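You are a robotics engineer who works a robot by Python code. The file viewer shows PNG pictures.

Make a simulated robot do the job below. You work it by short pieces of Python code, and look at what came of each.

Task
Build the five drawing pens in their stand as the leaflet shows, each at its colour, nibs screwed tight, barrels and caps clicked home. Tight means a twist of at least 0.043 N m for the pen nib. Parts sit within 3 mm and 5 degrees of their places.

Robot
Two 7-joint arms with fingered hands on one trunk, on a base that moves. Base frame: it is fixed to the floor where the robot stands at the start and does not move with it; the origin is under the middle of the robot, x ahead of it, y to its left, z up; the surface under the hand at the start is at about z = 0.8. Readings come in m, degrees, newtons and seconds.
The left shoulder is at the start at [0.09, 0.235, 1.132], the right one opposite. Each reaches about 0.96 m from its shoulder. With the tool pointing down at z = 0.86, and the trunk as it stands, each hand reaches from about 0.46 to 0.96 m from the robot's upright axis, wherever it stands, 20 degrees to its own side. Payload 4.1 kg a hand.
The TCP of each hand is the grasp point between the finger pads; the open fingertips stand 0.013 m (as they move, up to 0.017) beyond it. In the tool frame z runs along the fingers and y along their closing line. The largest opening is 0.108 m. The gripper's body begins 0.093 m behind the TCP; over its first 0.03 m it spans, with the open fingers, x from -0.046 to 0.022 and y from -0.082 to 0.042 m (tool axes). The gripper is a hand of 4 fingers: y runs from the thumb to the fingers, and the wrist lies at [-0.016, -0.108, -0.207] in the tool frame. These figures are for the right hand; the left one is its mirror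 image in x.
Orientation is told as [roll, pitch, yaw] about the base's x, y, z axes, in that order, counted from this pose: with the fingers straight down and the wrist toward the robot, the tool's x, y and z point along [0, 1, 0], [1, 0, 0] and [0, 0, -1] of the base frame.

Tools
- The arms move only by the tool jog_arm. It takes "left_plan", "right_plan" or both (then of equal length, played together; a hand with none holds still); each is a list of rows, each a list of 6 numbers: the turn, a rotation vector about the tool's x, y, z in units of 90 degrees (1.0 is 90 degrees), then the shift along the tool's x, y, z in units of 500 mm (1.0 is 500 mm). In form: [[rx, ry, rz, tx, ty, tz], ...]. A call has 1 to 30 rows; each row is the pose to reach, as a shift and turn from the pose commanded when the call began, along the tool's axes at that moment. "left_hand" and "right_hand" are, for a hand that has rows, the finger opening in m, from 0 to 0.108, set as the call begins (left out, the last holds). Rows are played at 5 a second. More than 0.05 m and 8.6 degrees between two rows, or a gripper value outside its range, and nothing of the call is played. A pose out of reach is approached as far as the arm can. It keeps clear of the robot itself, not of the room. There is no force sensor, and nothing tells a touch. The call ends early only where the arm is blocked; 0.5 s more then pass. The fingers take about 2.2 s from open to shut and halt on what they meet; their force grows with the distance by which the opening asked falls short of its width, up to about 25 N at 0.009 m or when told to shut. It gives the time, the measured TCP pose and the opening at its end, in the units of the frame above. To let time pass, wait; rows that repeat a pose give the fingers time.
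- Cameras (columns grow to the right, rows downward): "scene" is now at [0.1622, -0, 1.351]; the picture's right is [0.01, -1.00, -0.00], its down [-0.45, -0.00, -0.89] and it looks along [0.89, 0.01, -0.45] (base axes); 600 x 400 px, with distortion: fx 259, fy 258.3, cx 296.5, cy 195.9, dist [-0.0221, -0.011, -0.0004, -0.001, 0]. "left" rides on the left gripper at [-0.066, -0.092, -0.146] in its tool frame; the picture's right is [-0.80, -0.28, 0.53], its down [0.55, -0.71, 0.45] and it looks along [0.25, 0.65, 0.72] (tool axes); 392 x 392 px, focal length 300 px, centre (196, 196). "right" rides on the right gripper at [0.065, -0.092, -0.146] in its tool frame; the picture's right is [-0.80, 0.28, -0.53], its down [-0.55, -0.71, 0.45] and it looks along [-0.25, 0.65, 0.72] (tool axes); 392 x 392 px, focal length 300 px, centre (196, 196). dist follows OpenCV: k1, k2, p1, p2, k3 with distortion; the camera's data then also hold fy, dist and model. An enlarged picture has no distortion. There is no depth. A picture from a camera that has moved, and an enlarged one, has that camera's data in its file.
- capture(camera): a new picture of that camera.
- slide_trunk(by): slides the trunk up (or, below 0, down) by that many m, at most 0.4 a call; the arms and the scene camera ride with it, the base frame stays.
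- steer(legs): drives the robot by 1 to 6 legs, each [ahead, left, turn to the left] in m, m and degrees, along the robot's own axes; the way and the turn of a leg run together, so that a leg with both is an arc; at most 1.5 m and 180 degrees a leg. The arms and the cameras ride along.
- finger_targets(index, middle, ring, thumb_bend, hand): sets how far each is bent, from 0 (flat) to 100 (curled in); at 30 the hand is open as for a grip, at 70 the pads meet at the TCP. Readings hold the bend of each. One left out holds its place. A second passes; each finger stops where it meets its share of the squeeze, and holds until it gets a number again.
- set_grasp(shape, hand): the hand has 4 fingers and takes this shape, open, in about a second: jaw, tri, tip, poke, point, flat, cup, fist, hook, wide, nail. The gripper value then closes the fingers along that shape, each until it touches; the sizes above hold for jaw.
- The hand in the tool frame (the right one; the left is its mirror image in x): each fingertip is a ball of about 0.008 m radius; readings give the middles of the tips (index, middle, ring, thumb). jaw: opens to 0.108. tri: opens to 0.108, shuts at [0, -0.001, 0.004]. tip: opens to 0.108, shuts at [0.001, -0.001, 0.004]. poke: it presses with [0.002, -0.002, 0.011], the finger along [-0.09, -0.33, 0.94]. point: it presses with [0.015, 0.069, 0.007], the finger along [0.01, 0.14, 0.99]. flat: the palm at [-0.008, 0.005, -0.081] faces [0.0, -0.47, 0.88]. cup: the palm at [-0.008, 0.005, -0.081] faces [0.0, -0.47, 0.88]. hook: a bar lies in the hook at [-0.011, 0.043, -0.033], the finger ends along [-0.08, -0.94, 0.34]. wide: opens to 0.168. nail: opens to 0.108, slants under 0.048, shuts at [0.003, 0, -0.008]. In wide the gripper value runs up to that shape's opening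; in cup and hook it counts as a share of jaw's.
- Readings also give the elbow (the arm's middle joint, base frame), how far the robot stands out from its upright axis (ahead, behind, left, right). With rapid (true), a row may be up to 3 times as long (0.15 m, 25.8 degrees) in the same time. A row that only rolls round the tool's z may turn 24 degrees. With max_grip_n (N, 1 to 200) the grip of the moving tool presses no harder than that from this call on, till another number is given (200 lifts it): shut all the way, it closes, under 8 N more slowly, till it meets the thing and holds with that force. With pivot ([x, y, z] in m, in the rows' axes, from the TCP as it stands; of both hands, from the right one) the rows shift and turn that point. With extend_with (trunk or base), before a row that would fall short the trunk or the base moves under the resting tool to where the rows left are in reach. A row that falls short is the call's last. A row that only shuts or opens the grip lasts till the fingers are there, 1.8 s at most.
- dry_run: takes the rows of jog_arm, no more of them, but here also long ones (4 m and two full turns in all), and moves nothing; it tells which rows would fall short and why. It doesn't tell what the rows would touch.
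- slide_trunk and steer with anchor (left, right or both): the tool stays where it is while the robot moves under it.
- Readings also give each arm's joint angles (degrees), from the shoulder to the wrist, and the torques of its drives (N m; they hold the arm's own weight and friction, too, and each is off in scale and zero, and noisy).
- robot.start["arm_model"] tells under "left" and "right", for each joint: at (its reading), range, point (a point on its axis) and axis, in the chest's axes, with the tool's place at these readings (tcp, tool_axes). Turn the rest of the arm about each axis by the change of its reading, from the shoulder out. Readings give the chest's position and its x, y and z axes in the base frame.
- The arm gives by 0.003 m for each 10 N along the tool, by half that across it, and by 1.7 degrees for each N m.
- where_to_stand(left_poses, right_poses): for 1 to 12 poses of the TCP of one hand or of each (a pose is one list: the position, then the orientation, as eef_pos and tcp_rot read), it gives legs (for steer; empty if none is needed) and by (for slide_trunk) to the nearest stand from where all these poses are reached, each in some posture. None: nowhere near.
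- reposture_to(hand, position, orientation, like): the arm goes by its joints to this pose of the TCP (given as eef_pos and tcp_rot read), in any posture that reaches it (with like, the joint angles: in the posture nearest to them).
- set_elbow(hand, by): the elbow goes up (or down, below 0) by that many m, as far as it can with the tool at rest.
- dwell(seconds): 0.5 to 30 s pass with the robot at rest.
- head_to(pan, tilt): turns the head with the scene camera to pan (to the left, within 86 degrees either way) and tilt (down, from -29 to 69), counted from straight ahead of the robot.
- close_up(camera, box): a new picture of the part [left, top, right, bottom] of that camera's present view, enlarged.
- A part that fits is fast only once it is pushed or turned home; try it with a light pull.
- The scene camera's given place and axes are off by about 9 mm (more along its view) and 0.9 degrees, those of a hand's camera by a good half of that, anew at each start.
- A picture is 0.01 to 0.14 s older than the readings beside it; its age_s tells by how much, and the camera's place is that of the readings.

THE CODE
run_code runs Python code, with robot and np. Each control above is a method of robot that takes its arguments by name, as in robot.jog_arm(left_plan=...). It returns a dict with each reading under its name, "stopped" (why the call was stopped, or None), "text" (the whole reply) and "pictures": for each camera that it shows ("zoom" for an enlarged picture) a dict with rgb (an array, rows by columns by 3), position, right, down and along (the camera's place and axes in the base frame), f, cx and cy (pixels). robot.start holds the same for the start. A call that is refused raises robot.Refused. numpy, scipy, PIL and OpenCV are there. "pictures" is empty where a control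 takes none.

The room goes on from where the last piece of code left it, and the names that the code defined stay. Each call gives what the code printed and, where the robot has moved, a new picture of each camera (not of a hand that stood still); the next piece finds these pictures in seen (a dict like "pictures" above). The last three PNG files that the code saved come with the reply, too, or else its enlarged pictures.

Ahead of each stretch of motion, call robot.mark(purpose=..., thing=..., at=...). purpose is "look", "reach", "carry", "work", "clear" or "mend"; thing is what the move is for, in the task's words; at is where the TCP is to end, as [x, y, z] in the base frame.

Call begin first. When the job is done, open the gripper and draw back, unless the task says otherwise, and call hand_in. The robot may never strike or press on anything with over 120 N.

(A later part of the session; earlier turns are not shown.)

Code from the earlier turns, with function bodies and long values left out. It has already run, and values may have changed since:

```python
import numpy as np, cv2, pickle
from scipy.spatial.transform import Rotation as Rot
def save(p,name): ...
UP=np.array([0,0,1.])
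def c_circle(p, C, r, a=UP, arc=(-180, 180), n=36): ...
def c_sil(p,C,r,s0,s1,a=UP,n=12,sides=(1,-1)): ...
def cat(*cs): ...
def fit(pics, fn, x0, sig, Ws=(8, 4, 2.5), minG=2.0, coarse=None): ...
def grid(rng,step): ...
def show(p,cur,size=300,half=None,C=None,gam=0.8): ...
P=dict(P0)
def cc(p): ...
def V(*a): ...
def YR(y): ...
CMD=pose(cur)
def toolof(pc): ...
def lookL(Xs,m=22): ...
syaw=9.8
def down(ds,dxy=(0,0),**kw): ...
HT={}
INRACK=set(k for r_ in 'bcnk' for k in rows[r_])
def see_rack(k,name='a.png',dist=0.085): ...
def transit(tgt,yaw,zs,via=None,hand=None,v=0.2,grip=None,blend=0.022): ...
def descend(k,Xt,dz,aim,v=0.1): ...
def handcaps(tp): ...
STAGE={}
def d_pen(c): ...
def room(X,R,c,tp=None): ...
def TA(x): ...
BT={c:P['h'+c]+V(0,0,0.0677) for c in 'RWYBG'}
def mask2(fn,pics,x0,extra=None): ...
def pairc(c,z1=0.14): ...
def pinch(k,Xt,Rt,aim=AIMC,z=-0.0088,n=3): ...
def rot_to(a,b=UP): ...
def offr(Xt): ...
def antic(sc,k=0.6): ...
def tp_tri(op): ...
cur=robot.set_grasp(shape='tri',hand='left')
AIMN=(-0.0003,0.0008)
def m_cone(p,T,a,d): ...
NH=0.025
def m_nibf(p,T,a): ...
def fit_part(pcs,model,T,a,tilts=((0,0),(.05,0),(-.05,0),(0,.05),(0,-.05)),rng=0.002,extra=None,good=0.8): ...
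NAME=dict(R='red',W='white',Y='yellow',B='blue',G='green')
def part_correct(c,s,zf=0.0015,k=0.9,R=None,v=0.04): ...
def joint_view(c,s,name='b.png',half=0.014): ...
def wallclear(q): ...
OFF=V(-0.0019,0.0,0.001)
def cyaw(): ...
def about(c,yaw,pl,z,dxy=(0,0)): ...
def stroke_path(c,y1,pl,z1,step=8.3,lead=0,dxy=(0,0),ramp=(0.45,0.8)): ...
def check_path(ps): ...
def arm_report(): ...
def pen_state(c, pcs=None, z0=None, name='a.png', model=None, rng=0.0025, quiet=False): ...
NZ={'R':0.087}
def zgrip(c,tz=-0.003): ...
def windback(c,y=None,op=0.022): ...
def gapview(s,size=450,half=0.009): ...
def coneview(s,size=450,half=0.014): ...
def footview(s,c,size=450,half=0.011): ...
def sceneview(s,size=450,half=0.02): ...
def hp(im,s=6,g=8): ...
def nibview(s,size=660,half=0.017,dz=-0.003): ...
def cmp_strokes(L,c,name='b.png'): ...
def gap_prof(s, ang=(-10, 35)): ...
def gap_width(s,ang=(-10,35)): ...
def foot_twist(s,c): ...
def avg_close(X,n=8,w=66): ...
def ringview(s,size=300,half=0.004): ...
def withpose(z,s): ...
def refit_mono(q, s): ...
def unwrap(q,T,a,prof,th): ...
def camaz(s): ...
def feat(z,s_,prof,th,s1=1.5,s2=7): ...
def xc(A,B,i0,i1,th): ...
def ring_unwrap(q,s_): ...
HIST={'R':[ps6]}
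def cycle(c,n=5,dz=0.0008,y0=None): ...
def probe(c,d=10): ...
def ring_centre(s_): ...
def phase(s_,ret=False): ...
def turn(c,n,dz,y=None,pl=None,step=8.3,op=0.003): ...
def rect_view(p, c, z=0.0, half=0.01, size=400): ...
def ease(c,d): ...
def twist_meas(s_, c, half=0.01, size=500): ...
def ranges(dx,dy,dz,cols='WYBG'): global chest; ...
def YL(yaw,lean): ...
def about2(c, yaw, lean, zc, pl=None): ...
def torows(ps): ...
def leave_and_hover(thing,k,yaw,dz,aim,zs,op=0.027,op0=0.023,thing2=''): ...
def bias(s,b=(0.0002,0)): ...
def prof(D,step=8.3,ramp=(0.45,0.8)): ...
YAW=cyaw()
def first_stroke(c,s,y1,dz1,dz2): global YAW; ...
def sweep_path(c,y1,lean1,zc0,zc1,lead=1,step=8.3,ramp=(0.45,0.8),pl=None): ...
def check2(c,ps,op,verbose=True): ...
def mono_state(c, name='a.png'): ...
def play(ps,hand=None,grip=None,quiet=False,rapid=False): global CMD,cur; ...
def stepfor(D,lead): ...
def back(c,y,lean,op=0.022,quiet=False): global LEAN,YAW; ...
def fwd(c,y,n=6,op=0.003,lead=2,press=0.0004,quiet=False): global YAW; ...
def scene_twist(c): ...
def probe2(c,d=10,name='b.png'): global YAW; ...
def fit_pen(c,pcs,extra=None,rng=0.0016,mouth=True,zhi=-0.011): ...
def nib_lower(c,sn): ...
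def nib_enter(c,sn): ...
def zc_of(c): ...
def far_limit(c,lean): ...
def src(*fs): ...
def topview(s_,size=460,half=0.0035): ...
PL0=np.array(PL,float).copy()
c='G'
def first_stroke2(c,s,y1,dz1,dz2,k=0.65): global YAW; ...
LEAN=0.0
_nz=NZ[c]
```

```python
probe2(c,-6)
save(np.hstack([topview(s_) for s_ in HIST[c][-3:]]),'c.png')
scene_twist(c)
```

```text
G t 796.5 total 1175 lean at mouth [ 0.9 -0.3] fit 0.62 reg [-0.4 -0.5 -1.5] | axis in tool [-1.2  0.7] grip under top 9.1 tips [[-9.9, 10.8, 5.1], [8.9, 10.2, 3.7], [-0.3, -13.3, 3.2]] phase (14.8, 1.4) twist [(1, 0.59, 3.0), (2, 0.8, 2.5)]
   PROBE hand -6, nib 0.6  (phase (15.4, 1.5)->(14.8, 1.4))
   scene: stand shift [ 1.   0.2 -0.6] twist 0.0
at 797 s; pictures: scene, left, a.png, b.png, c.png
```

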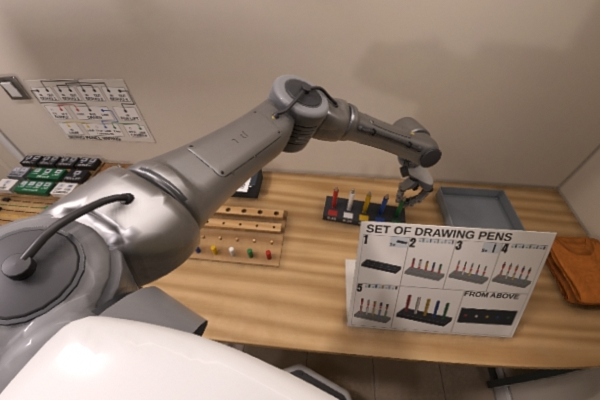

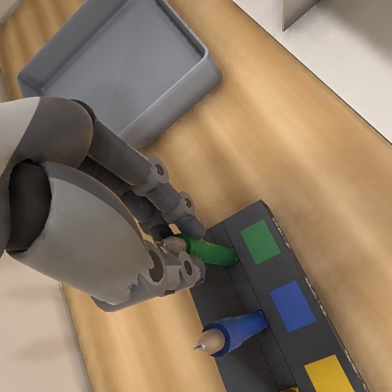

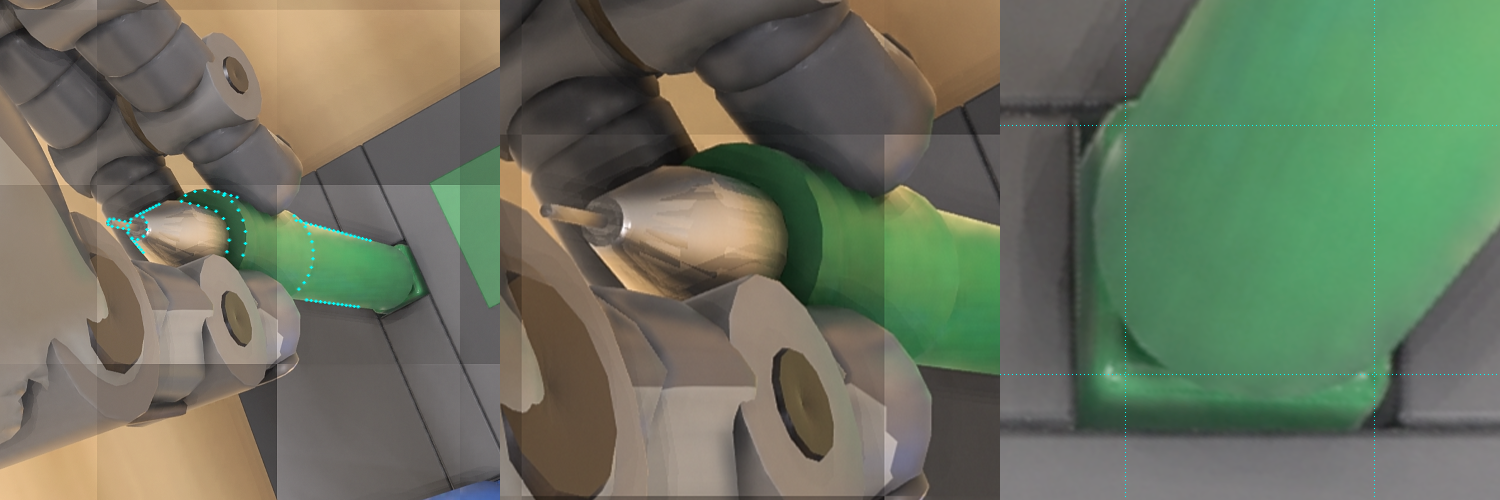

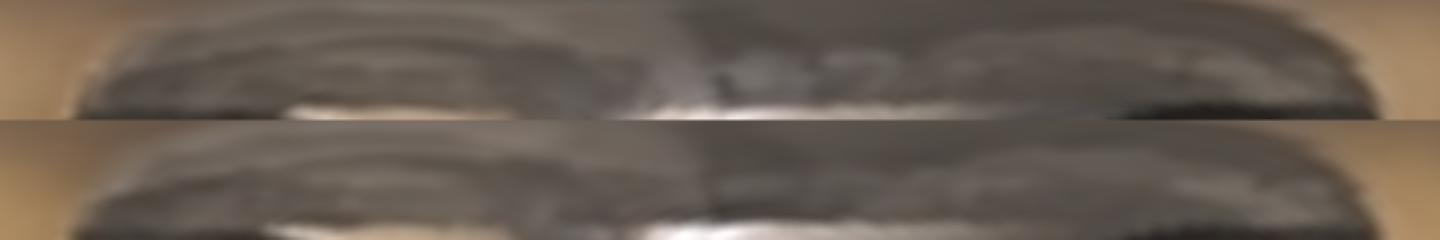

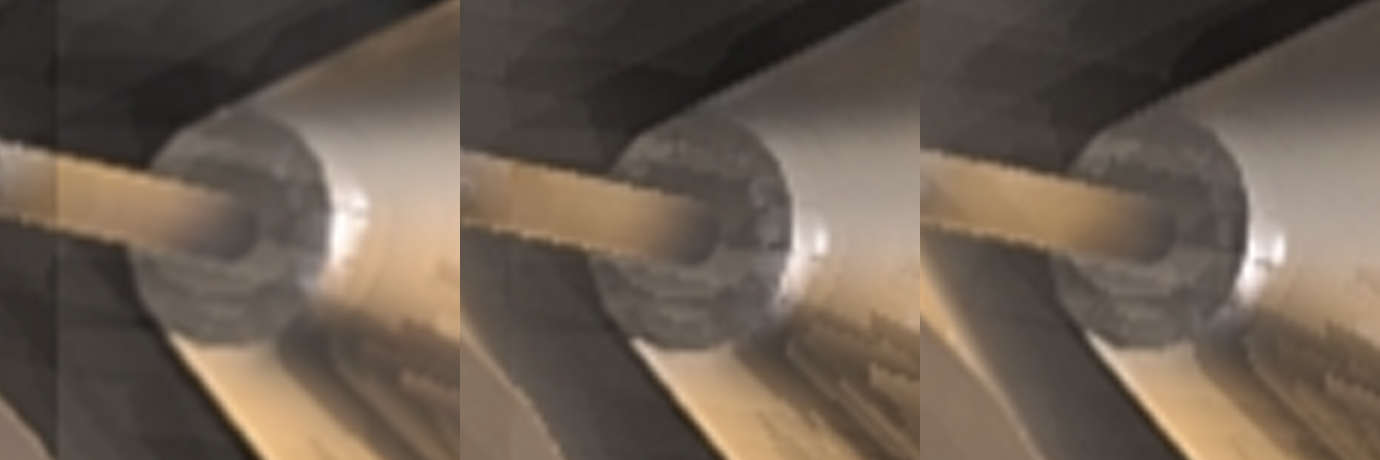

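```python
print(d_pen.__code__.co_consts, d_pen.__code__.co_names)
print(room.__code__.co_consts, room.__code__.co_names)
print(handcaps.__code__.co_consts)
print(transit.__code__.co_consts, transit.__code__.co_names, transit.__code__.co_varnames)
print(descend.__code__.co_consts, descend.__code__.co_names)
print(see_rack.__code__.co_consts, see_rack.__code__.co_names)
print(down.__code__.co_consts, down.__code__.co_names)
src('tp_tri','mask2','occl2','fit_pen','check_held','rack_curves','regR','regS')
print({k:np.round(v,4).tolist() for k,v in P.items() if k[0] in 'kh'},AIMN,NH,syaw)
print(np.round(np.array(cur['left_fingertips'])*1000,1))
```

```text
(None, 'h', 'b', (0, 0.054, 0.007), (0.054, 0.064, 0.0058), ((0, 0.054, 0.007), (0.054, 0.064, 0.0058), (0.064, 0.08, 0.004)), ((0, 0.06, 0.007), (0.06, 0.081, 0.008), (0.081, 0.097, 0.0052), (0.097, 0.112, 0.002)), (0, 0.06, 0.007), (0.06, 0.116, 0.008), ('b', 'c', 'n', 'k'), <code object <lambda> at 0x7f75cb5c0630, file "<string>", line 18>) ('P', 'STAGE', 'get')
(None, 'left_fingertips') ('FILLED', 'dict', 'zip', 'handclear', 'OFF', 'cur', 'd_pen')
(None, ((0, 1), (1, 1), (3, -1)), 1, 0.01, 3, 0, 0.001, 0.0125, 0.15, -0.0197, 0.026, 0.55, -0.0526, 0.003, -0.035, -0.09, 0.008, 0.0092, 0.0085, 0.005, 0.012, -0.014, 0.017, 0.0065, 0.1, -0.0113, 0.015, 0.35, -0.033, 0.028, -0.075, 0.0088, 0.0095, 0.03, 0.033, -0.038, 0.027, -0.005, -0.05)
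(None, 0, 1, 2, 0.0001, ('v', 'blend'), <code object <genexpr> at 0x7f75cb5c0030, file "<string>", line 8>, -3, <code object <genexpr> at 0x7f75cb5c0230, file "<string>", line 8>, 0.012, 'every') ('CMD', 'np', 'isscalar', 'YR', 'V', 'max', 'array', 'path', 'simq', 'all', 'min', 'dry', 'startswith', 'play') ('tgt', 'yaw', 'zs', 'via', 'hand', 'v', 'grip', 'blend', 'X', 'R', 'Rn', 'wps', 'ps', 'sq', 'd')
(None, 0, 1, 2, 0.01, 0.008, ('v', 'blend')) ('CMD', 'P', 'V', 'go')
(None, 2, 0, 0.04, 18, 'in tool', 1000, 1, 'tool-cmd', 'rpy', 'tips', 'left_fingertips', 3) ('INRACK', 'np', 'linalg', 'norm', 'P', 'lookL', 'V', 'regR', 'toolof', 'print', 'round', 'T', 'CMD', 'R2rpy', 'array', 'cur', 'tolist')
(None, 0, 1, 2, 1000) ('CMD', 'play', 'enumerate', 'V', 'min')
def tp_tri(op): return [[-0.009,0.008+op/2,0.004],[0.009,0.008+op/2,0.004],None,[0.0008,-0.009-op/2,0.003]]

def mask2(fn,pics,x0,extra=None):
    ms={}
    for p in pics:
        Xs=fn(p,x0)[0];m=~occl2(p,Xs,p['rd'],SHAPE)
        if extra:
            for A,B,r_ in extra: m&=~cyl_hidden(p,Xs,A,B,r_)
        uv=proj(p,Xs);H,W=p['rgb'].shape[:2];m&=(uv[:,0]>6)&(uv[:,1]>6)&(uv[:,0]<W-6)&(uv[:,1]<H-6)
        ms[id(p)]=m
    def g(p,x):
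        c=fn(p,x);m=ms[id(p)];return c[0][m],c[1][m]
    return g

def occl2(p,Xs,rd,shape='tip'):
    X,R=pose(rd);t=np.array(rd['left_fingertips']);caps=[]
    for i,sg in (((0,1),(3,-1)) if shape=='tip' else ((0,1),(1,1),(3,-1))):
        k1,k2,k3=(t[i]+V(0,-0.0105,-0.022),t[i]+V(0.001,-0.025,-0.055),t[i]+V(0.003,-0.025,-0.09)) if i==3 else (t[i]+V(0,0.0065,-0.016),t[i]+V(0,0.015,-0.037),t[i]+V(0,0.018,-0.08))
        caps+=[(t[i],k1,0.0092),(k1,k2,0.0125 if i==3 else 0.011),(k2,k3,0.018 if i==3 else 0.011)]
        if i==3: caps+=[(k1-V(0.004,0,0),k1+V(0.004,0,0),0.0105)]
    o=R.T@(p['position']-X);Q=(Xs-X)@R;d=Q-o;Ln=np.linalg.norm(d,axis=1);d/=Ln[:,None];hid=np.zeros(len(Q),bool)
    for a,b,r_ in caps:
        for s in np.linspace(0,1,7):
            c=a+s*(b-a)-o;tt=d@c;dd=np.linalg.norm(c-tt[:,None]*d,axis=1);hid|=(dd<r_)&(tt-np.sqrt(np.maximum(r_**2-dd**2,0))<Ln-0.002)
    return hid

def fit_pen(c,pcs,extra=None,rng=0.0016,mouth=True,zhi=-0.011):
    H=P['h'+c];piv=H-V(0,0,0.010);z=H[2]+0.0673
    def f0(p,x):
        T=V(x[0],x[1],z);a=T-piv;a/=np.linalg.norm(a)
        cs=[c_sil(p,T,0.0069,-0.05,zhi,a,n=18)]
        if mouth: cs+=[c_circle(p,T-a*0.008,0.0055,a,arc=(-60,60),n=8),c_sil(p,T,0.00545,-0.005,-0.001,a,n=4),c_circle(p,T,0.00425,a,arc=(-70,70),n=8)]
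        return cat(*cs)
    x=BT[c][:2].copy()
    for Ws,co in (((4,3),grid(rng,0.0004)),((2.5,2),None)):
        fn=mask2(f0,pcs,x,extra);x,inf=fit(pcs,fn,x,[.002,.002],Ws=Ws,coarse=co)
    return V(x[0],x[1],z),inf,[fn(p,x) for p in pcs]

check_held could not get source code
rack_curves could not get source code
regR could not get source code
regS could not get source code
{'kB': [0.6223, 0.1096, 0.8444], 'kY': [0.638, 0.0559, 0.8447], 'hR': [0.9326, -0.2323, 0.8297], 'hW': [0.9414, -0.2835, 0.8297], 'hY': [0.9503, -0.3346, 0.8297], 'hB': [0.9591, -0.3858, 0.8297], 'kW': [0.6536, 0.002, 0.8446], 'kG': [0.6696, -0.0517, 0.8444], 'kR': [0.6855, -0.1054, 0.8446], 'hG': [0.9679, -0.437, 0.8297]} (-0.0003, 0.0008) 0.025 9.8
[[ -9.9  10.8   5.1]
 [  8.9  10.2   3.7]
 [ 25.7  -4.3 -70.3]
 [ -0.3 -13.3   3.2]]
at 797 s; pictures: none, as the robot has not moved
```

```python
S0=dict(STAGE)
for order in ('LR','RL'):
  for c_ in 'WB':
    i='RWYBG'.index(c_)
    for j,k in enumerate('RWYBG'): STAGE[k]='k' if ((j<i) if order=='LR' else (j>i)) else 'n'
    for op in (0.023,):
        row=[]
        for y in range(-130,1,10):
            X,R=about2(c_,y,0,P['h'+c_][2]+0.110);r_=room(X,R,c_,tp_tri(op));k=min(r_,key=r_.get);row.append(f'{y}:{k}{r_[k]}')
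        print(order,c_,op,' '.join(row))
STAGE.update(S0)
print(room(*about2('W',-80,0,0.94),'W',tp_tri(0.023)))
```

```text
LR W 0.023 -130:Y22.0 -120:Y19.7 -110:R16.4 -100:R12.7 -90:R10.3 -80:R9.5 -70:R9.1 -60:R10.1 -50:R12.8 -40:R16.7 -30:R21.4 -20:Y26.0 -10:Y29.0 0:Y32.3
LR B 0.023 -130:G21.9 -120:G19.7 -110:Y16.4 -100:Y12.7 -90:Y10.3 -80:Y9.5 -70:Y9.1 -60:Y10.1 -50:Y12.8 -40:Y16.7 -30:Y21.4 -20:G26.0 -10:G29.0 0:G32.3
RL W 0.023 -130:Y15.6 -120:Y12.7 -110:Y10.8 -100:Y10.4 -90:Y11.4 -80:Y13.2 -70:Y11.4 -60:Y10.9 -50:Y11.9 -40:Y14.1 -30:Y17.2 -20:Y20.6 -10:Y24.2 0:Y27.7
RL B 0.023 -130:G15.5 -120:G12.7 -110:G10.8 -100:G10.4 -90:G11.4 -80:G13.2 -70:G11.3 -60:G10.9 -50:G11.8 -40:G14.1 -30:G17.2 -20:G20.6 -10:G24.2 0:G27.7
{'B': np.float64(69.6), 'Y': np.float64(20.8), 'R': np.float64(17.6), 'G': np.float64(118.7)}
at 797 s; pictures: none, as the robot has not moved
```

```python
Xt,Rt,q=leave_and_hover('green nib','kR',-76,0.017,AIMN,0.965,thing2='red cap')
```

```text
room on the way out 11.4
t 802.9 cmd [ 0.6874 -0.1035  0.8616] err mm [-0.  -0.6 -0.3] rot [-0.1, 0.0, -75.9] open 0.0255 q [50, 82, -102, 128, 48, -13, 2]  
regR 76 0.76 0.72 shift [-0.3  0.8  0.1] turn [ 0.27  0.17 -0.09]
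kR in tool [-2.3 -0.1 17.4] tool-cmd [ 0.3 -1.3  0.4] rpy [ -0.03  -0.29 -75.83] tips [[-9.3, 21.5, 3.9], [0.2, -21.9, 2.6]]
at 803 s; pictures: scene, left, a.png
```

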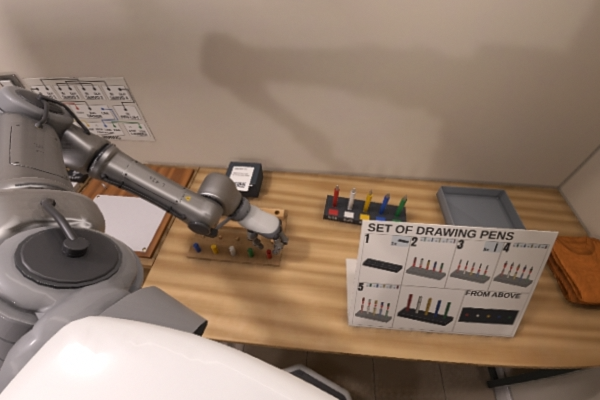

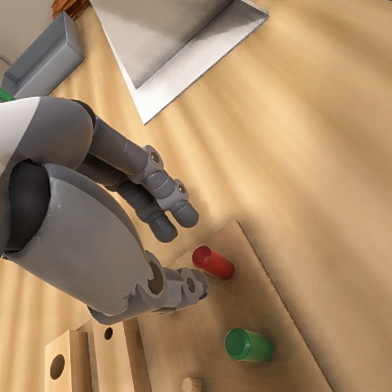

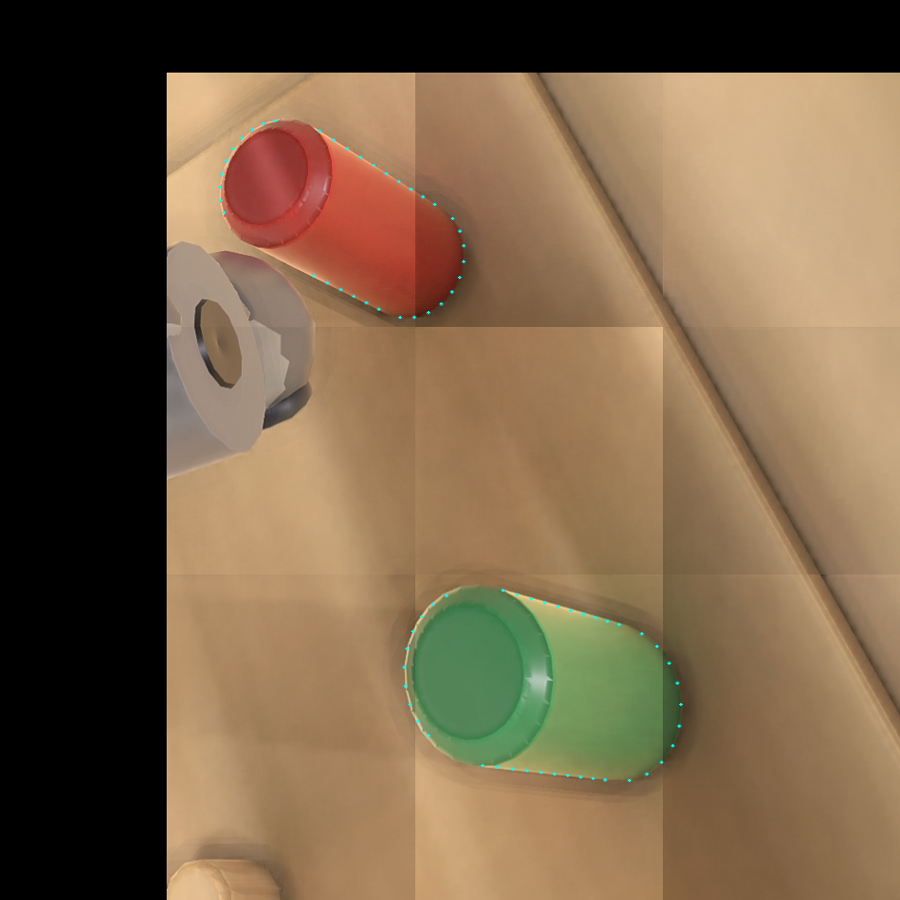

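```python
def m_capd(p,T,a,d):
    rt,ch,r,h=d
    return cat(c_sil(p,T,r,-h+0.001,-ch-0.001,a,n=14),c_circle(p,T-a*h,r,a,arc=(-80,80),n=16),c_circle(p,T-a*ch,r,a,arc=(-170,170),n=28),c_circle(p,T,rt,a,arc=(-125,125),n=20))
ks=['kR','kG']
f0=lambda p,x:cat(*[m_capd(p,P[k]+V(x[4+2*i],x[5+2*i],x[8]),UP,x[:4]) for i,k in enumerate(ks)])
x=V(0.0057,0.0018,0.0075,0.035,0,0,0,0,0)
for Ws in ((5,4),(3,2,2)):
    fn=mask2(f0,[q],x);x,inf=fit([q],fn,x,[.001,.001,.0003,.0005,.001,.001,.001,.001,.0003],Ws=Ws)
print(np.round(x*1000,2),inf);CAPD=x[:4].copy()
save(show(q,fn(q,x),1000),'a.png')
```

```text
9723],
       [363.1655, 734.749 ],
       [351.7497, 733.4538],
       [340.3474, 729.8787],
       [328.2474, 729.9989],
       [474.5375, 744.9647],
       [487.5398, 744.2763],
       [500.3243, 740.9719],
       [512.366 , 734.6426],
       [522.4386, 724.8751],
       [530.1797, 712.685 ],
       [536.0044, 699.0264],
       [540.1321, 684.2677],
       [541.6891, 668.6187],
       [540.4076, 652.7399],
       [536.2801, 637.3772],
       [530.6063, 622.6813],
       [522.0177, 609.8818],
       [512.4609, 598.338 ],
       [500.4534, 590.3144],
       [488.3085, 583.7156],
       [250.2579, 632.3704],
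       [251.8088, 652.9067],
       [259.1421, 672.0132],
       [266.1541, 690.8898],
       [278.3739, 706.2435],
       [292.875 , 718.3548],
       [309.2019, 726.4839],
       [326.6387, 730.0589],
       [344.5315, 729.8619],
       [361.775 , 723.6766],
       [377.1776, 712.6547],
       [389.1529, 697.0785],
       [398.6949, 679.1348],
       [404.7233, 659.0057],
       [407.1293, 637.6967],
       [405.0144, 616.3214],
       [398.9613, 596.1358],
       [389.6903, 578.0413],
       [378.0159, 562.5011],
       [363.7392, 550.7858],
       [347.8416, 543.51  ],
       [331.481 , 540.0356],
       [314.9459, 540.0351],
       [299.0893, 545.2592],
       [284.4653, 554.2084],
       [271.7154, 566.7491],
       [261.3848, 582.3773],
       [254.1147, 600.5115],
       [274.1481, 681.7609],
       [286.2237, 690.9981],
       [298.3227, 698.6062],
       [311.6588, 702.4353],
       [325.3618, 702.3289],
       [338.7009, 698.4349],
       [350.9161, 690.7662],
       [361.3208, 679.7647],
       [369.0779, 665.9274],
       [374.0777, 650.2574],
       [375.8062, 633.5516],
       [374.2336, 616.8091],
       [369.3891, 601.0392],
       [361.7308, 587.1369],
       [351.8585, 575.7886],
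       [340.416 , 567.4698],
       [328.706 , 560.0712],
       [315.314 , 558.2263],
       [301.9398, 559.6998],
       [289.2941, 565.0381]]), array([[-0.5371,  0.8435],
       [-0.5371,  0.8435],
       [-0.5371,  0.8435],
       [-0.5371,  0.8435],
       [-0.5371,  0.8435],
       [-0.5371,  0.8435],
       [-0.5371,  0.8435],
       [-0.5371,  0.8435],
       [-0.5371,  0.8435],
       [-0.5371,  0.8435],
       [-0.5371,  0.8435],
       [-0.5371,  0.8435],
       [-0.5371,  0.8435],
       [-0.5371,  0.8435],
       [ 0.4551, -0.8905],
       [ 0.4551, -0.8905],
       [ 0.4551, -0.8905],
       [ 0.4551, -0.8905],
       [ 0.4551, -0.8905],
       [ 0.4551, -0.8905],
       [ 0.4551, -0.8905],
       [ 0.4551, -0.8905],
       [ 0.3353, -0.9421],
       [ 0.1226, -0.9925],
       [-0.0901, -0.9959],
       [-0.2896, -0.9571],
       [-0.4673, -0.8841],
       [-0.6194, -0.7851],
       [-0.7452, -0.6669],
       [-0.8454, -0.5341],
       [-0.9209, -0.3898],
       [-0.9719, -0.2354],
       [-0.9974, -0.072 ],
       [-0.9951,  0.0989],
       [-0.9615,  0.2748],
       [-0.8926,  0.4508],
       [-0.7854,  0.619 ],
       [-0.6398,  0.7685],
       [ 0.9319,  0.3627],
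       [ 0.9807,  0.1957],
       [ 0.9999,  0.0131],
       [ 0.9826, -0.1857],
       [ 0.9179, -0.3967],
       [ 0.7941, -0.6077],
       [ 0.606 , -0.7954],
       [-0.3826, -0.9239],
       [-0.5689, -0.8224],
       [-0.7176, -0.6964],
       [-0.833 , -0.5532],
       [-0.9185, -0.3955],
       [-0.9748, -0.2231],
       [-0.9994, -0.0349],
       [-0.9856,  0.1689],
       [-0.9233,  0.3842],
       [-0.8015,  0.598 ],
       [-0.6164,  0.7874],
       [-0.3803,  0.9248],
       [-0.1215,  0.9926],
       [ 0.1287,  0.9917],
       [ 0.3495,  0.9369],
       [ 0.5338,  0.8456],
       [ 0.6829,  0.7306],
       [ 0.8007,  0.5991],
       [ 0.9512, -0.3086],
       [ 0.8463, -0.5326],
       [ 0.6711, -0.7414],
       [ 0.4314, -0.9022],
       [ 0.1562, -0.9877],
       [-0.1155, -0.9933],
       [-0.3553, -0.9347],
       [-0.5529, -0.8332],
       [-0.7095, -0.7047],
       [-0.8301, -0.5577],
       [-0.9187, -0.3951],
       [-0.9763, -0.2165],
       [-0.9998, -0.0205],
       [-0.9812,  0.1931],
       [-0.908 ,  0.4189],
       [-0.768 ,  0.6405],
       [-0.559 ,  0.8291],
       [-0.3002,  0.9539],
       [-0.0276,  0.9996],
       [ 0.225 ,  0.9744],
       [-0.2841,  0.9588],
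       [-0.2841,  0.9588],
       [-0.2841,  0.9588],
       [-0.2841,  0.9588],
       [-0.2841,  0.9588],
       [-0.2841,  0.9588],
       [-0.2841,  0.9588],
       [-0.2841,  0.9588],
       [-0.2841,  0.9588],
       [-0.2841,  0.9588],
       [-0.2841,  0.9588],
       [-0.2841,  0.9588],
       [-0.2841,  0.9588],
       [-0.2841,  0.9588],
       [ 0.1168, -0.9932],
       [ 0.1168, -0.9932],
       [ 0.1168, -0.9932],
       [ 0.1168, -0.9932],
       [ 0.1168, -0.9932],
       [ 0.1168, -0.9932],
       [ 0.1168, -0.9932],
       [ 0.1168, -0.9932],
       [ 0.1168, -0.9932],
       [ 0.1168, -0.9932],
       [ 0.1168, -0.9932],
       [ 0.1168, -0.9932],
       [ 0.1168, -0.9932],
       [ 0.1168, -0.9932],
       [ 0.0265, -0.9996],
       [-0.1989, -0.98  ],
       [-0.4152, -0.9097],
       [-0.6054, -0.7959],
       [-0.7587, -0.6515],
       [-0.8718, -0.4898],
       [-0.9468, -0.3217],
       [-0.9881, -0.1538],
       [-0.9999,  0.0103],
       [-0.9856,  0.1692],
       [-0.9467,  0.3221],
       [-0.8835,  0.4685],
       [-0.7949,  0.6068],
       [-0.6792,  0.734 ],
       [-0.5348,  0.845 ],
       [-0.362 ,  0.9322],
       [ 1.    , -0.0071],
       [ 0.9833, -0.1823],
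       [ 0.9344, -0.3562],
       [ 0.8497, -0.5273],
       [ 0.723 , -0.6909],
       [ 0.5484, -0.8362],
       [ 0.3247, -0.9458],
       [ 0.0629, -0.998 ],
       [-0.2109, -0.9775],
       [-0.4636, -0.886 ],
       [-0.6707, -0.7417],
       [-0.8233, -0.5676],
       [-0.9244, -0.3815],
       [-0.9811, -0.1933],
       [-1.    , -0.0072],
       [-0.9844,  0.1757],
       [-0.9349,  0.355 ],
       [-0.8487,  0.5289],
       [-0.7213,  0.6926],
       [-0.5488,  0.836 ],
       [-0.3317,  0.9434],
       [-0.0813,  0.9967],
       [ 0.1794,  0.9838],
       [ 0.4226,  0.9063],
       [ 0.6267,  0.7792],
       [ 0.7831,  0.6218],
       [ 0.893 ,  0.45  ],
       [ 0.9619,  0.2734],
       [ 0.7794, -0.6266],
       [ 0.6158, -0.7879],
       [ 0.398 , -0.9174],
       [ 0.1339, -0.991 ],
       [-0.1511, -0.9885],
       [-0.4203, -0.9074],
       [-0.6434, -0.7655],
       [-0.8084, -0.5886],
       [-0.9177, -0.3973],
       [-0.9792, -0.2031],
       [-0.9999, -0.0106],
       [-0.9838,  0.1791],
       [-0.9308,  0.3656],
       [-0.8373,  0.5467],
       [-0.6978,  0.7163],
       [-0.5076,  0.8616],
       [-0.2693,  0.9631],
       [ 0.0005,  1.    ],
       [ 0.272 ,  0.9623],
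       [ 0.5136,  0.858 ]]), array([ True,  True,  True,  True,  True,  True,  True,  True,  True,  True,  True,  True,  True,  True,  True,  True,  True,  True,  True,  True,  True,
        True,  True,  True,  True,  True,  True,  True,  True,  True,  True,  True,  True,  True,  True,  True,  True,  True,  True,  True,  True,  True,
        True,  True,  True,  True,  True,  True,  True,  True,  True,  True,  True,  True,  True,  True,  True,  True,  True,  True,  True,  True,  True,
        True,  True,  True,  True,  True,  True,  True,  True,  True,  True,  True,  True,  True,  True,  True,  True,  True,  True,  True,  True,  True,
        True,  True,  True,  True,  True,  True,  True,  True,  True,  True,  True,  True,  True,  True,  True,  True,  True,  True,  True,  True,  True,
        True,  True,  True,  True,  True,  True,  True,  True,  True,  True,  True,  True,  True,  True,  True,  True,  True,  True,  True,  True,  True,
        True,  True,  True,  True,  True,  True,  True,  True,  True,  True,  True,  True,  True,  True,  True,  True,  True,  True,  True,  True,  True,
        True,  True,  True,  True,  True,  True,  True,  True,  True,  True,  True,  True,  True,  True,  True,  True,  True,  True,  True,  True,  True,
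        True,  True,  True,  True,  True,  True,  True]))]}
at 803 s; pictures: a.png
```

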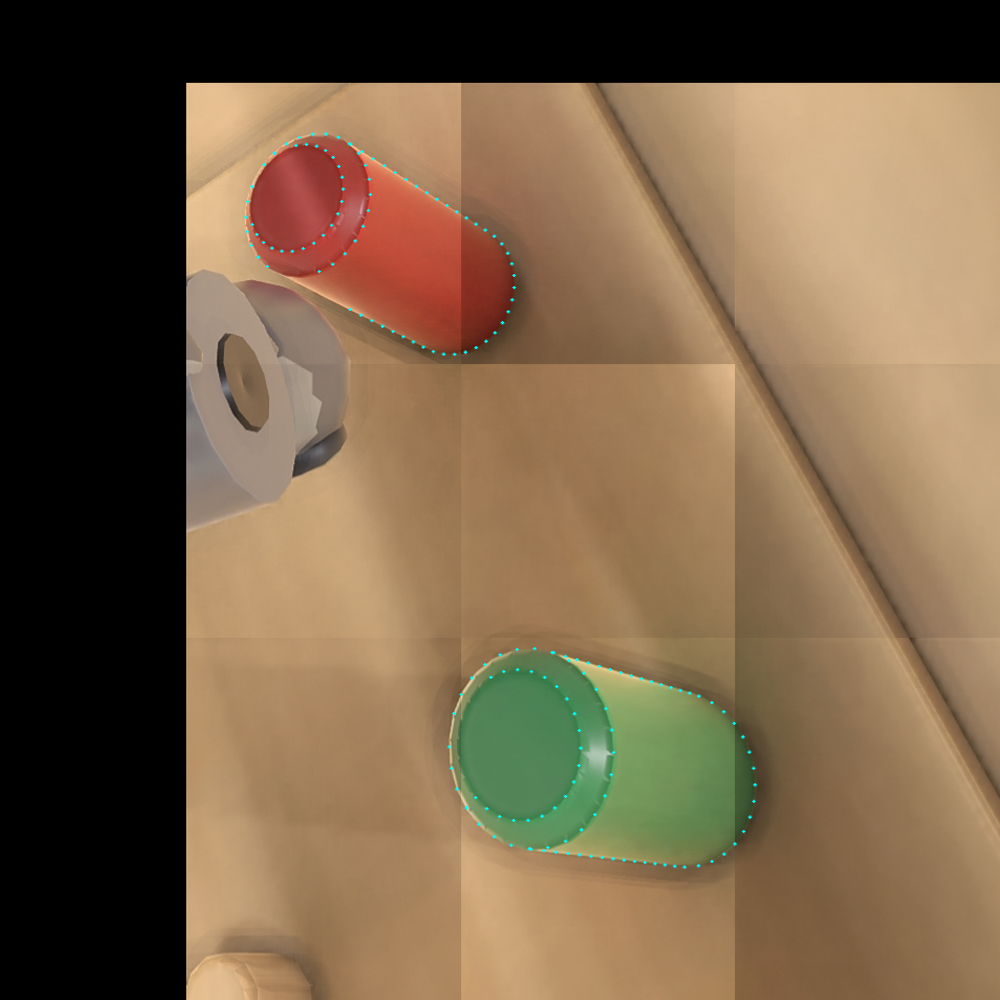

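```python
print(np.round(x*1000,2),inf['inl'])
CH_=float(CAPD[3])
def m_capf(p,T,a): return m_capd(p,T,a,CAPD)
def take_cap(k,Xt,n=4,dz=-0.006):
    descend(k,offr(Xt),dz,AIMN)
    Xt,Rt,q=see_rack(k,dist=0.125,name='c.png')
    pinch(k,Xt,Rt,aim=AIMN,z=dz,n=n)
    p=lookL([P[k]+V(0,0,0.01),P[k]-V(0,0,0.04)],30);X,R=toolof(p)
    # where the cap sits in the fingers: height from the picture before the pinch, the rest from this one
    zt=(Rt.T@(P[k]-Xt))[2];f0=lambda p,x:m_capf(p,X+R@V(x[0],x[1],x[2]),R@V(x[3],x[4],-1)/np.linalg.norm([x[3],x[4],1]))
    x=V(AIMN[0],AIMN[1],dz,0,0)
    for Ws,co in (((8,5),grid(0.002,0.0005)),((3,2,2),None)):
        fn=mask2(f0,[p],x);x,inf=fit([p],fn,x,[.002,.002,.0006,.04,.04],Ws=Ws,coarse=co)
    save(show(p,fn(p,x),700,half=0.03),'a.png')
    print('cap in tool',np.round(x[:3]*1000,1),'tilt',np.round(np.degrees(x[3:]),1),'fit',inf['inl'],'z before',round(zt*1000,1))
    return x[:3],V(x[3],x[4],-1)/np.linalg.norm([x[3],x[4],1])
Tl,al=take_cap('kR',Xt)
```

```text
[ 5.66  2.19  7.58 35.21  0.12 -0.04  0.02 -0.03  0.03] 0.86
t 803.8 cmd [ 0.6868 -0.1034  0.8379] err mm [ 0.1  0.4 -0.1] rot [-0.1, 0.0, -75.9] open 0.0255 q [47, 80, -100, 125, 46, -12, 3]  
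regR 78 0.68 0.49 shift [-0.2  1.7  0.1] turn [ 0.06 -0.03 -0.25]
kR in tool [-2.2  0.4 -6.6] tool-cmd [ 0.7 -1.1  0.1] rpy [ -0.13  -0.04 -75.67] tips [[-9.3, 21.5, 3.9], [0.2, -21.9, 2.6]]
t 804.7 cmd [ 0.6854 -0.1034  0.8383] err mm [0.1 0.9 0.5] rot [-0.1, 0.0, -75.9] open 0.0049 q [47, 80, -100, 125, 46, -12, 3]  
held? tips [[-10.4, 11.7, 4.3], [8.7, 11.5, 5.0], [-0.6, -14.0, 4.5]] open 0.0049
cap in tool [-0.9  0.1 -6.6] tilt [0.1 0.4] fit 0.75 z before -6.6
at 805 s; pictures: scene, left, c.png, a.png
```

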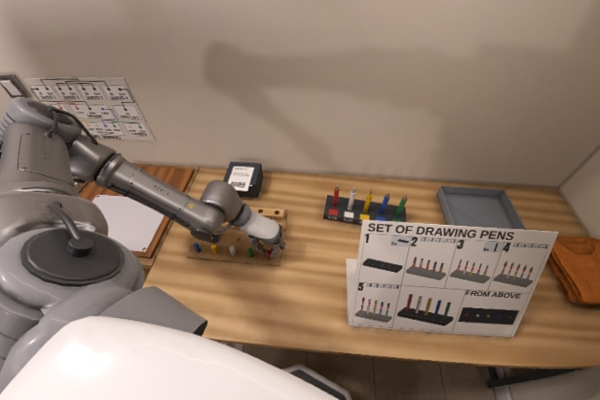

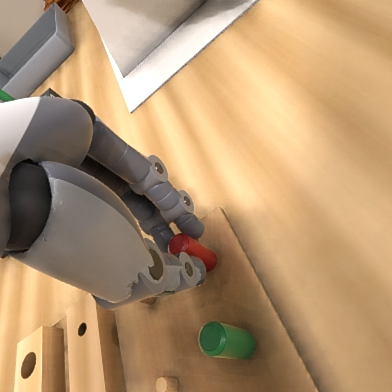

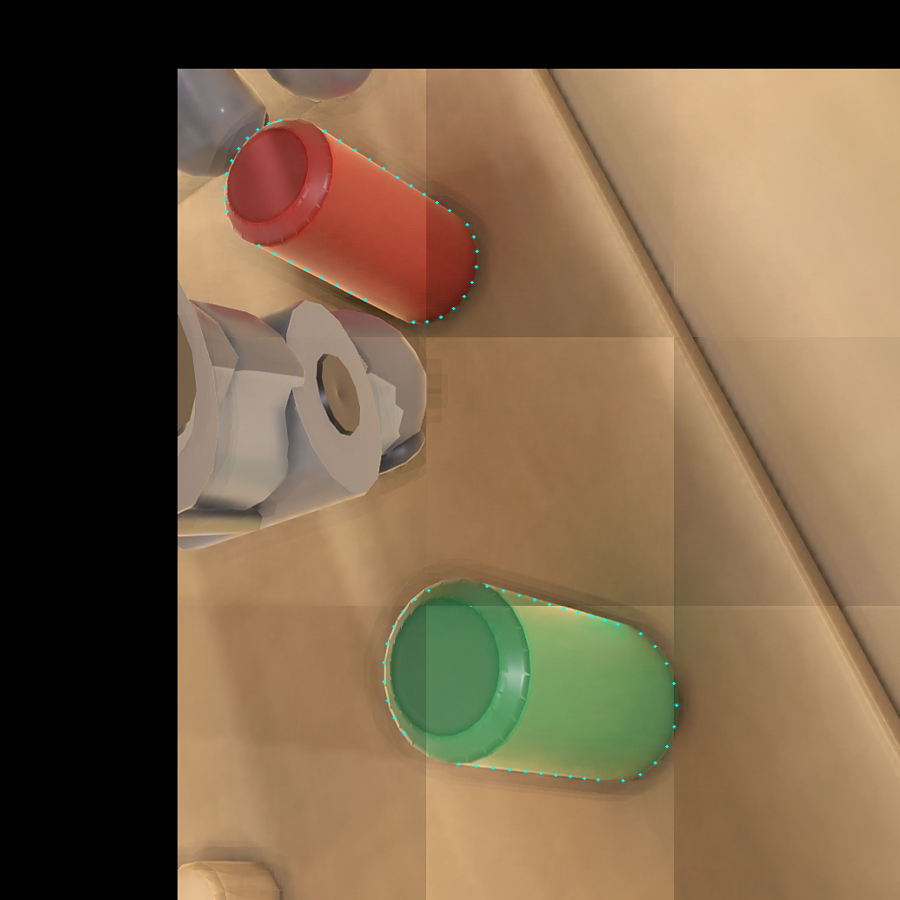

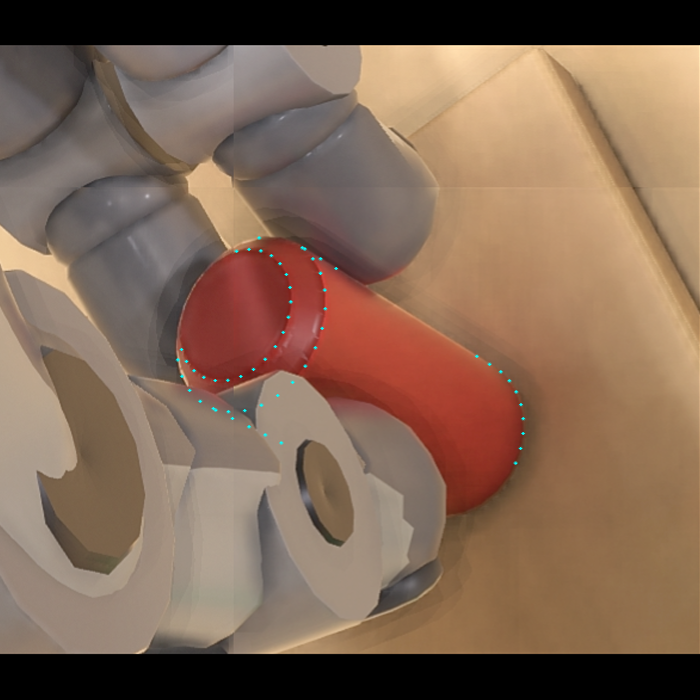

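```python
ZC=0.0841
def pen_geo(c,x):
    H=P['h'+c];piv=H-V(0,0,0.010);M=H+V(x[0],x[1],0.0672);a=(M-piv)/np.linalg.norm(M-piv);return M,a,M+a*(ZC-0.0672)
def cap_hover(c,yaw,Tl,al,zs=0.992,zf=0.003):
    R=YR(yaw);M,a,T=pen_geo(c,(BT[c]-P['h'+c])[:2]);t=T+a*(0.0248+zf)-R@(Tl-al*CH_)-OFF
    robot.mark(purpose='carry',thing=NAME[c]+' cap',at=[float(v) for v in t-V(0,0,zf+0.0248)])
    return transit(t,yaw,zs,blend=0.035)
def see_cap(c,Tl,al,name='a.png',rng=0.002,pcs=None):
    pcs=pcs or pairc(c,0.15);Xt,Rt=toolof(pcs[0])
    x,inf,cv=fit_part(pcs,m_capf,Xt+Rt@Tl,Rt@al,rng=rng,good=0.7);T,a=TA(x);foot=T-a*CH_
    def f0(p,x):
        M,b,C=pen_geo(c,x)
        return cat(m_nibf(p,C,b),c_sil(p,M,0.0069,-0.05,-0.014,b,n=18))
    xb=(BT[c]-P['h'+c])[:2].copy()
    for Ws,co in (((6,4),grid(0.003,0.0005)),((3,2,2),None)):
        fn=mask2(f0,pcs,xb,[(foot,T,0.0079)]);xb,infb=fit(pcs,fn,xb,[.002,.002],Ws=Ws,coarse=co)
    M,b,C=pen_geo(c,xb);BT[c]=M;e=foot-C
    print('cap fit',inf['inl'],inf['med'],'tilt',np.round(np.degrees(x[3:5]),1),'top in tool',np.round(Rt.T@(T-Xt)*1000,1),'foot',np.round(Rt.T@(foot-Xt)*1000,1),'tool-cmd',np.round((Xt-CMD[0])*1000,1))
    print('pen lean at mouth',np.round(xb*1000,1),infb['inl'],'FOOT-SEAT',np.round(e*1000,2),'cap top over hole',np.round((T-P['h'+c])*1000,1),'tips',np.round(np.array(cur['left_fingertips'])[[0,1,3]]*1000,1).tolist())
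    save(np.hstack([show(p,cat(c1,fn(p,xb)),650,half=0.05,C=foot-V(0,0,0.004)) for p,c1 in zip(pcs,cv)]),name)
    return dict(T=T,a=a,foot=foot,e=e,Xt=Xt,Rt=Rt,Tl=Rt.T@(T-Xt),al=Rt.T@a,inl=inf['inl'],pcs=pcs,C=C,b=b)
INRACK.discard('kR');c='R';print(np.round((BT[c]-P['hR'])*1000,1))
cap_hover(c,-78,Tl,al,zs=0.985)
sk=see_cap(c,Tl,al)
```

```text
[-0.9  1.2 67.2]
t 808.7 cmd [ 0.9341 -0.2304  0.9692] err mm [ 0.4  0.5 -0.1] rot [0.0, 0.0, -77.8] open 0.0059 q [78, 57, -93, 95, 113, -33, -35]  
reg shifts [[0.6, 0.4, -1.0], [0.7, 0.1, -0.6]]
cap fit 0.81 0.4 tilt [ 2.3 -3.5] top in tool [-0.2  0.7 -6.8] foot [-1.1 -1.7 28.3] tool-cmd [0.1 0.2 1.4]
pen lean at mouth [-0.3  0.5] 0.7 FOOT-SEAT [ 0.52  3.02 28.42] cap top over hole [  1.6   1.4 147.6] tips [[-8.2, 11.3, 3.8], [10.1, 8.7, 3.4], [-0.4, -12.7, 2.8]]
at 809 s; pictures: scene, left, a.png
```

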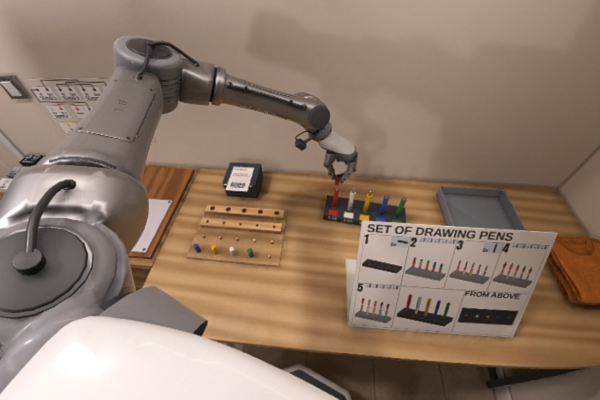

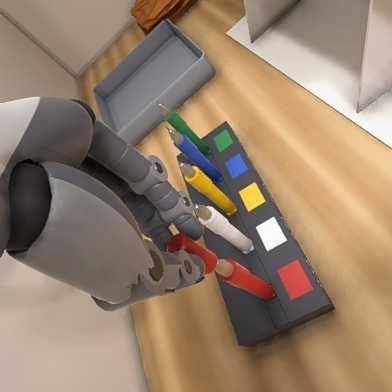

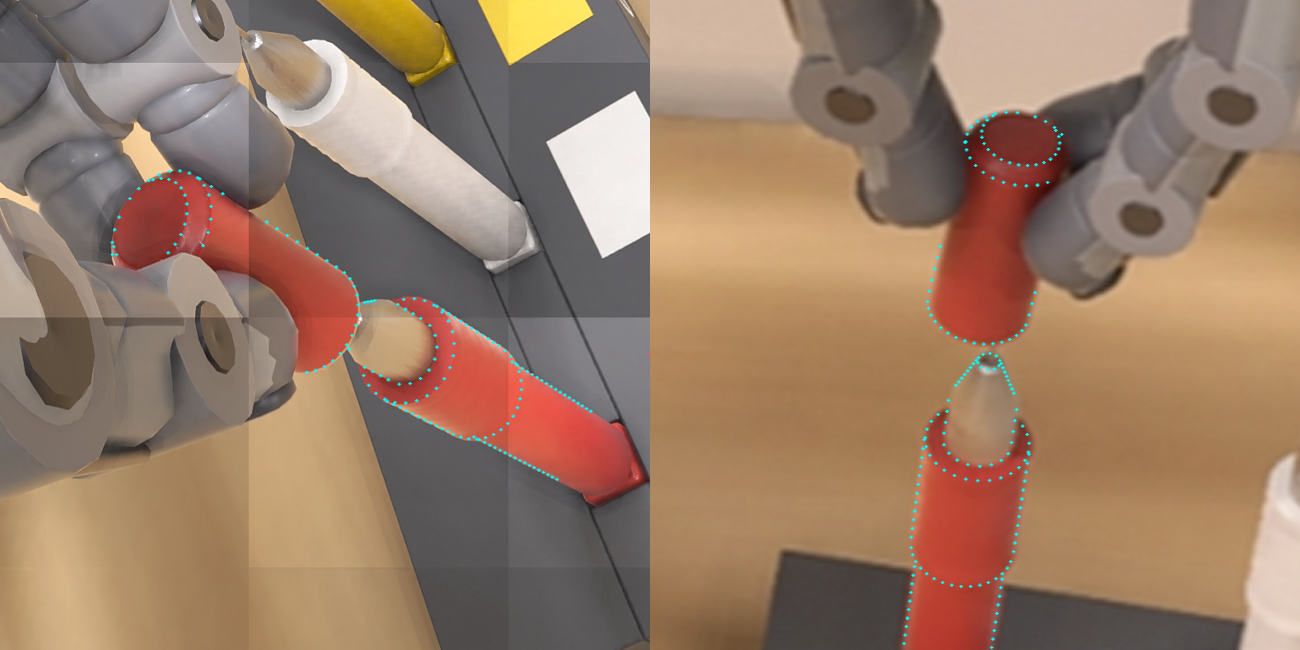

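```python
def cap_lower(c,s,zf=0.0115):
    Rn=rot_to(s['a'],s['b'])@CMD[1] if np.degrees(np.arccos(min(1,s['a']@s['b'])))>1.5 else CMD[1]
    s2=dict(s);s2['e']=s['e']-V(s['b'][0],s['b'][1],0)*zf
    part_correct(c,antic(s2,0.4),R=Rn,zf=zf,v=0.05)
    return see_cap(c,s['Tl'],s['al'],rng=0.001)
sk=cap_lower(c,sk)
```

```text
t 810.4 cmd [ 0.9329 -0.231   0.9523] err mm [-0.8  1.  -0.2] rot [1.7, -4.4, -77.9] open 0.0066 q [74, 58, -91, 95, 114, -28, -40]  
reg shifts [[-0.3, 0.5, -1.0], [0.8, 0.1, -0.7]]
cap fit 0.85 0.45 tilt [ 0.4 -1.9] top in tool [-0.3  1.7 -6.8] foot [-1.3 -2.2 28.2] tool-cmd [-0.1  0.4  0.8]
pen lean at mouth [-0.3  0.4] 0.7 FOOT-SEAT [ 0.22  1.05 10.95] cap top over hole [  0.1   0.4 130.2] tips [[-9.7, 10.1, 3.4], [9.9, 8.5, 5.1], [0.1, -12.0, 2.6]]
at 810 s; pictures: scene, left, a.png
```

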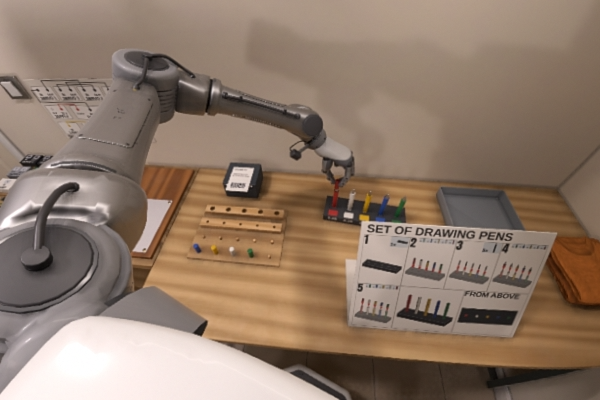

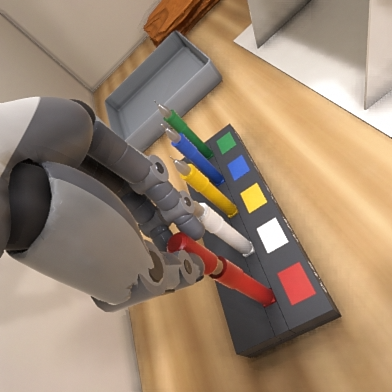

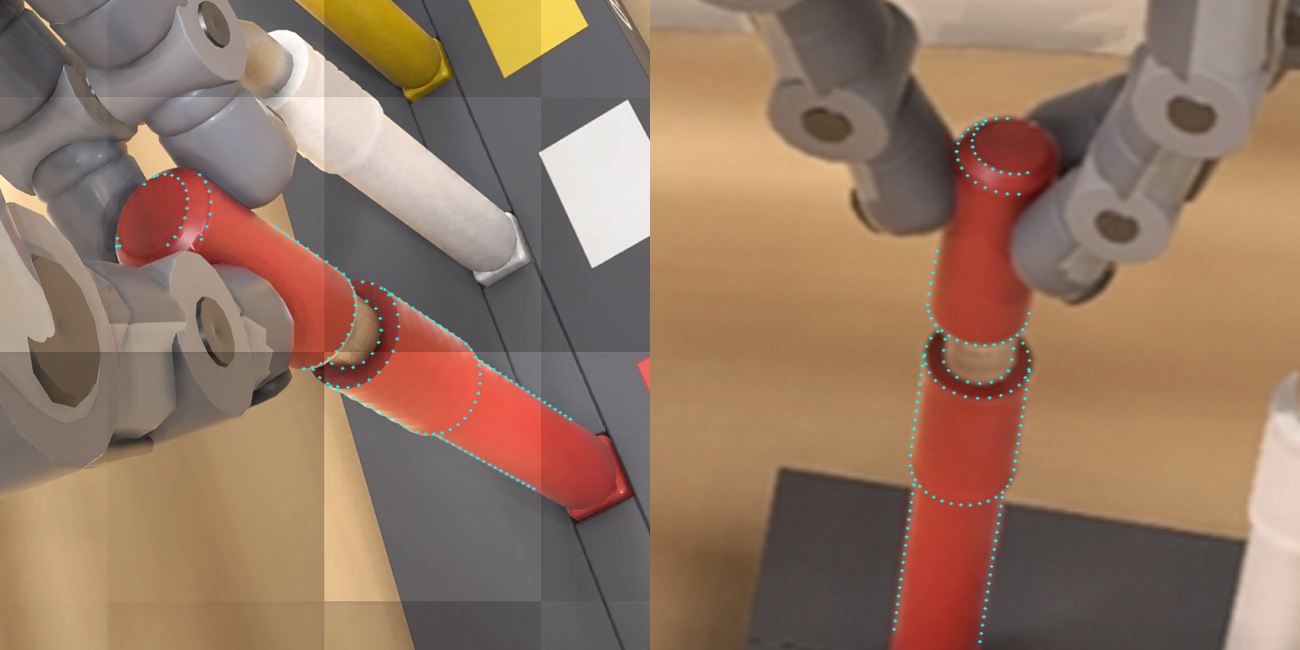

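```python
def cap_enter(c,s,z1=0.0003,k=0.7):
    X,R=CMD;fl=s['Rt'].T@(s['foot']-s['Xt']);rv=Rot.from_matrix(rot_to(s['a'],s['b'])).as_rotvec()*k;f0=X+R@fl
    h=s['e'][2];lat=-(s['e']-V(s['b'][0],s['b'][1],0)*h);lat[2]=0;ps=[]
    for f,g in ((0.08,0.7),(0.3,1),(0.58,1),(0.82,1),(0.96,1),(1,1)):
        Ri=Rot.from_rotvec(rv*g).as_matrix()@R;ps.append((f0+lat*0.85*g-s['b']*(h-z1)*f-Ri@fl,Ri))
    play(ps)
    return see_cap(c,s['Tl'],s['al'],rng=0.001)
sk=cap_enter(c,sk)
```

```text
t 812.1 cmd [ 0.9325 -0.2311  0.9417] err mm [0.2 0.9 0.2] rot [1.8, -5.7, -78.0] open 0.0055 q [72, 58, -90, 94, 114, -28, -42]  
reg shifts [[-0.1, -0.1, -1.7], [0.8, 0.2, -0.6]]
cap fit 0.8 0.48 tilt [ 0.6 -0.6] top in tool [-0.1  1.5 -6.9] foot [-1.5 -2.4 28. ] tool-cmd [-0.3  0.1  1.4]
pen lean at mouth [-0.7  0.6] 0.69 FOOT-SEAT [-0.05  0.07  1.1 ] cap top over hole [ -0.5   0.4 120.4] tips [[-9.7, 10.1, 3.4], [8.7, 8.7, 4.4], [0.1, -12.0, 2.6]]
at 812 s; pictures: scene, left, a.png
```

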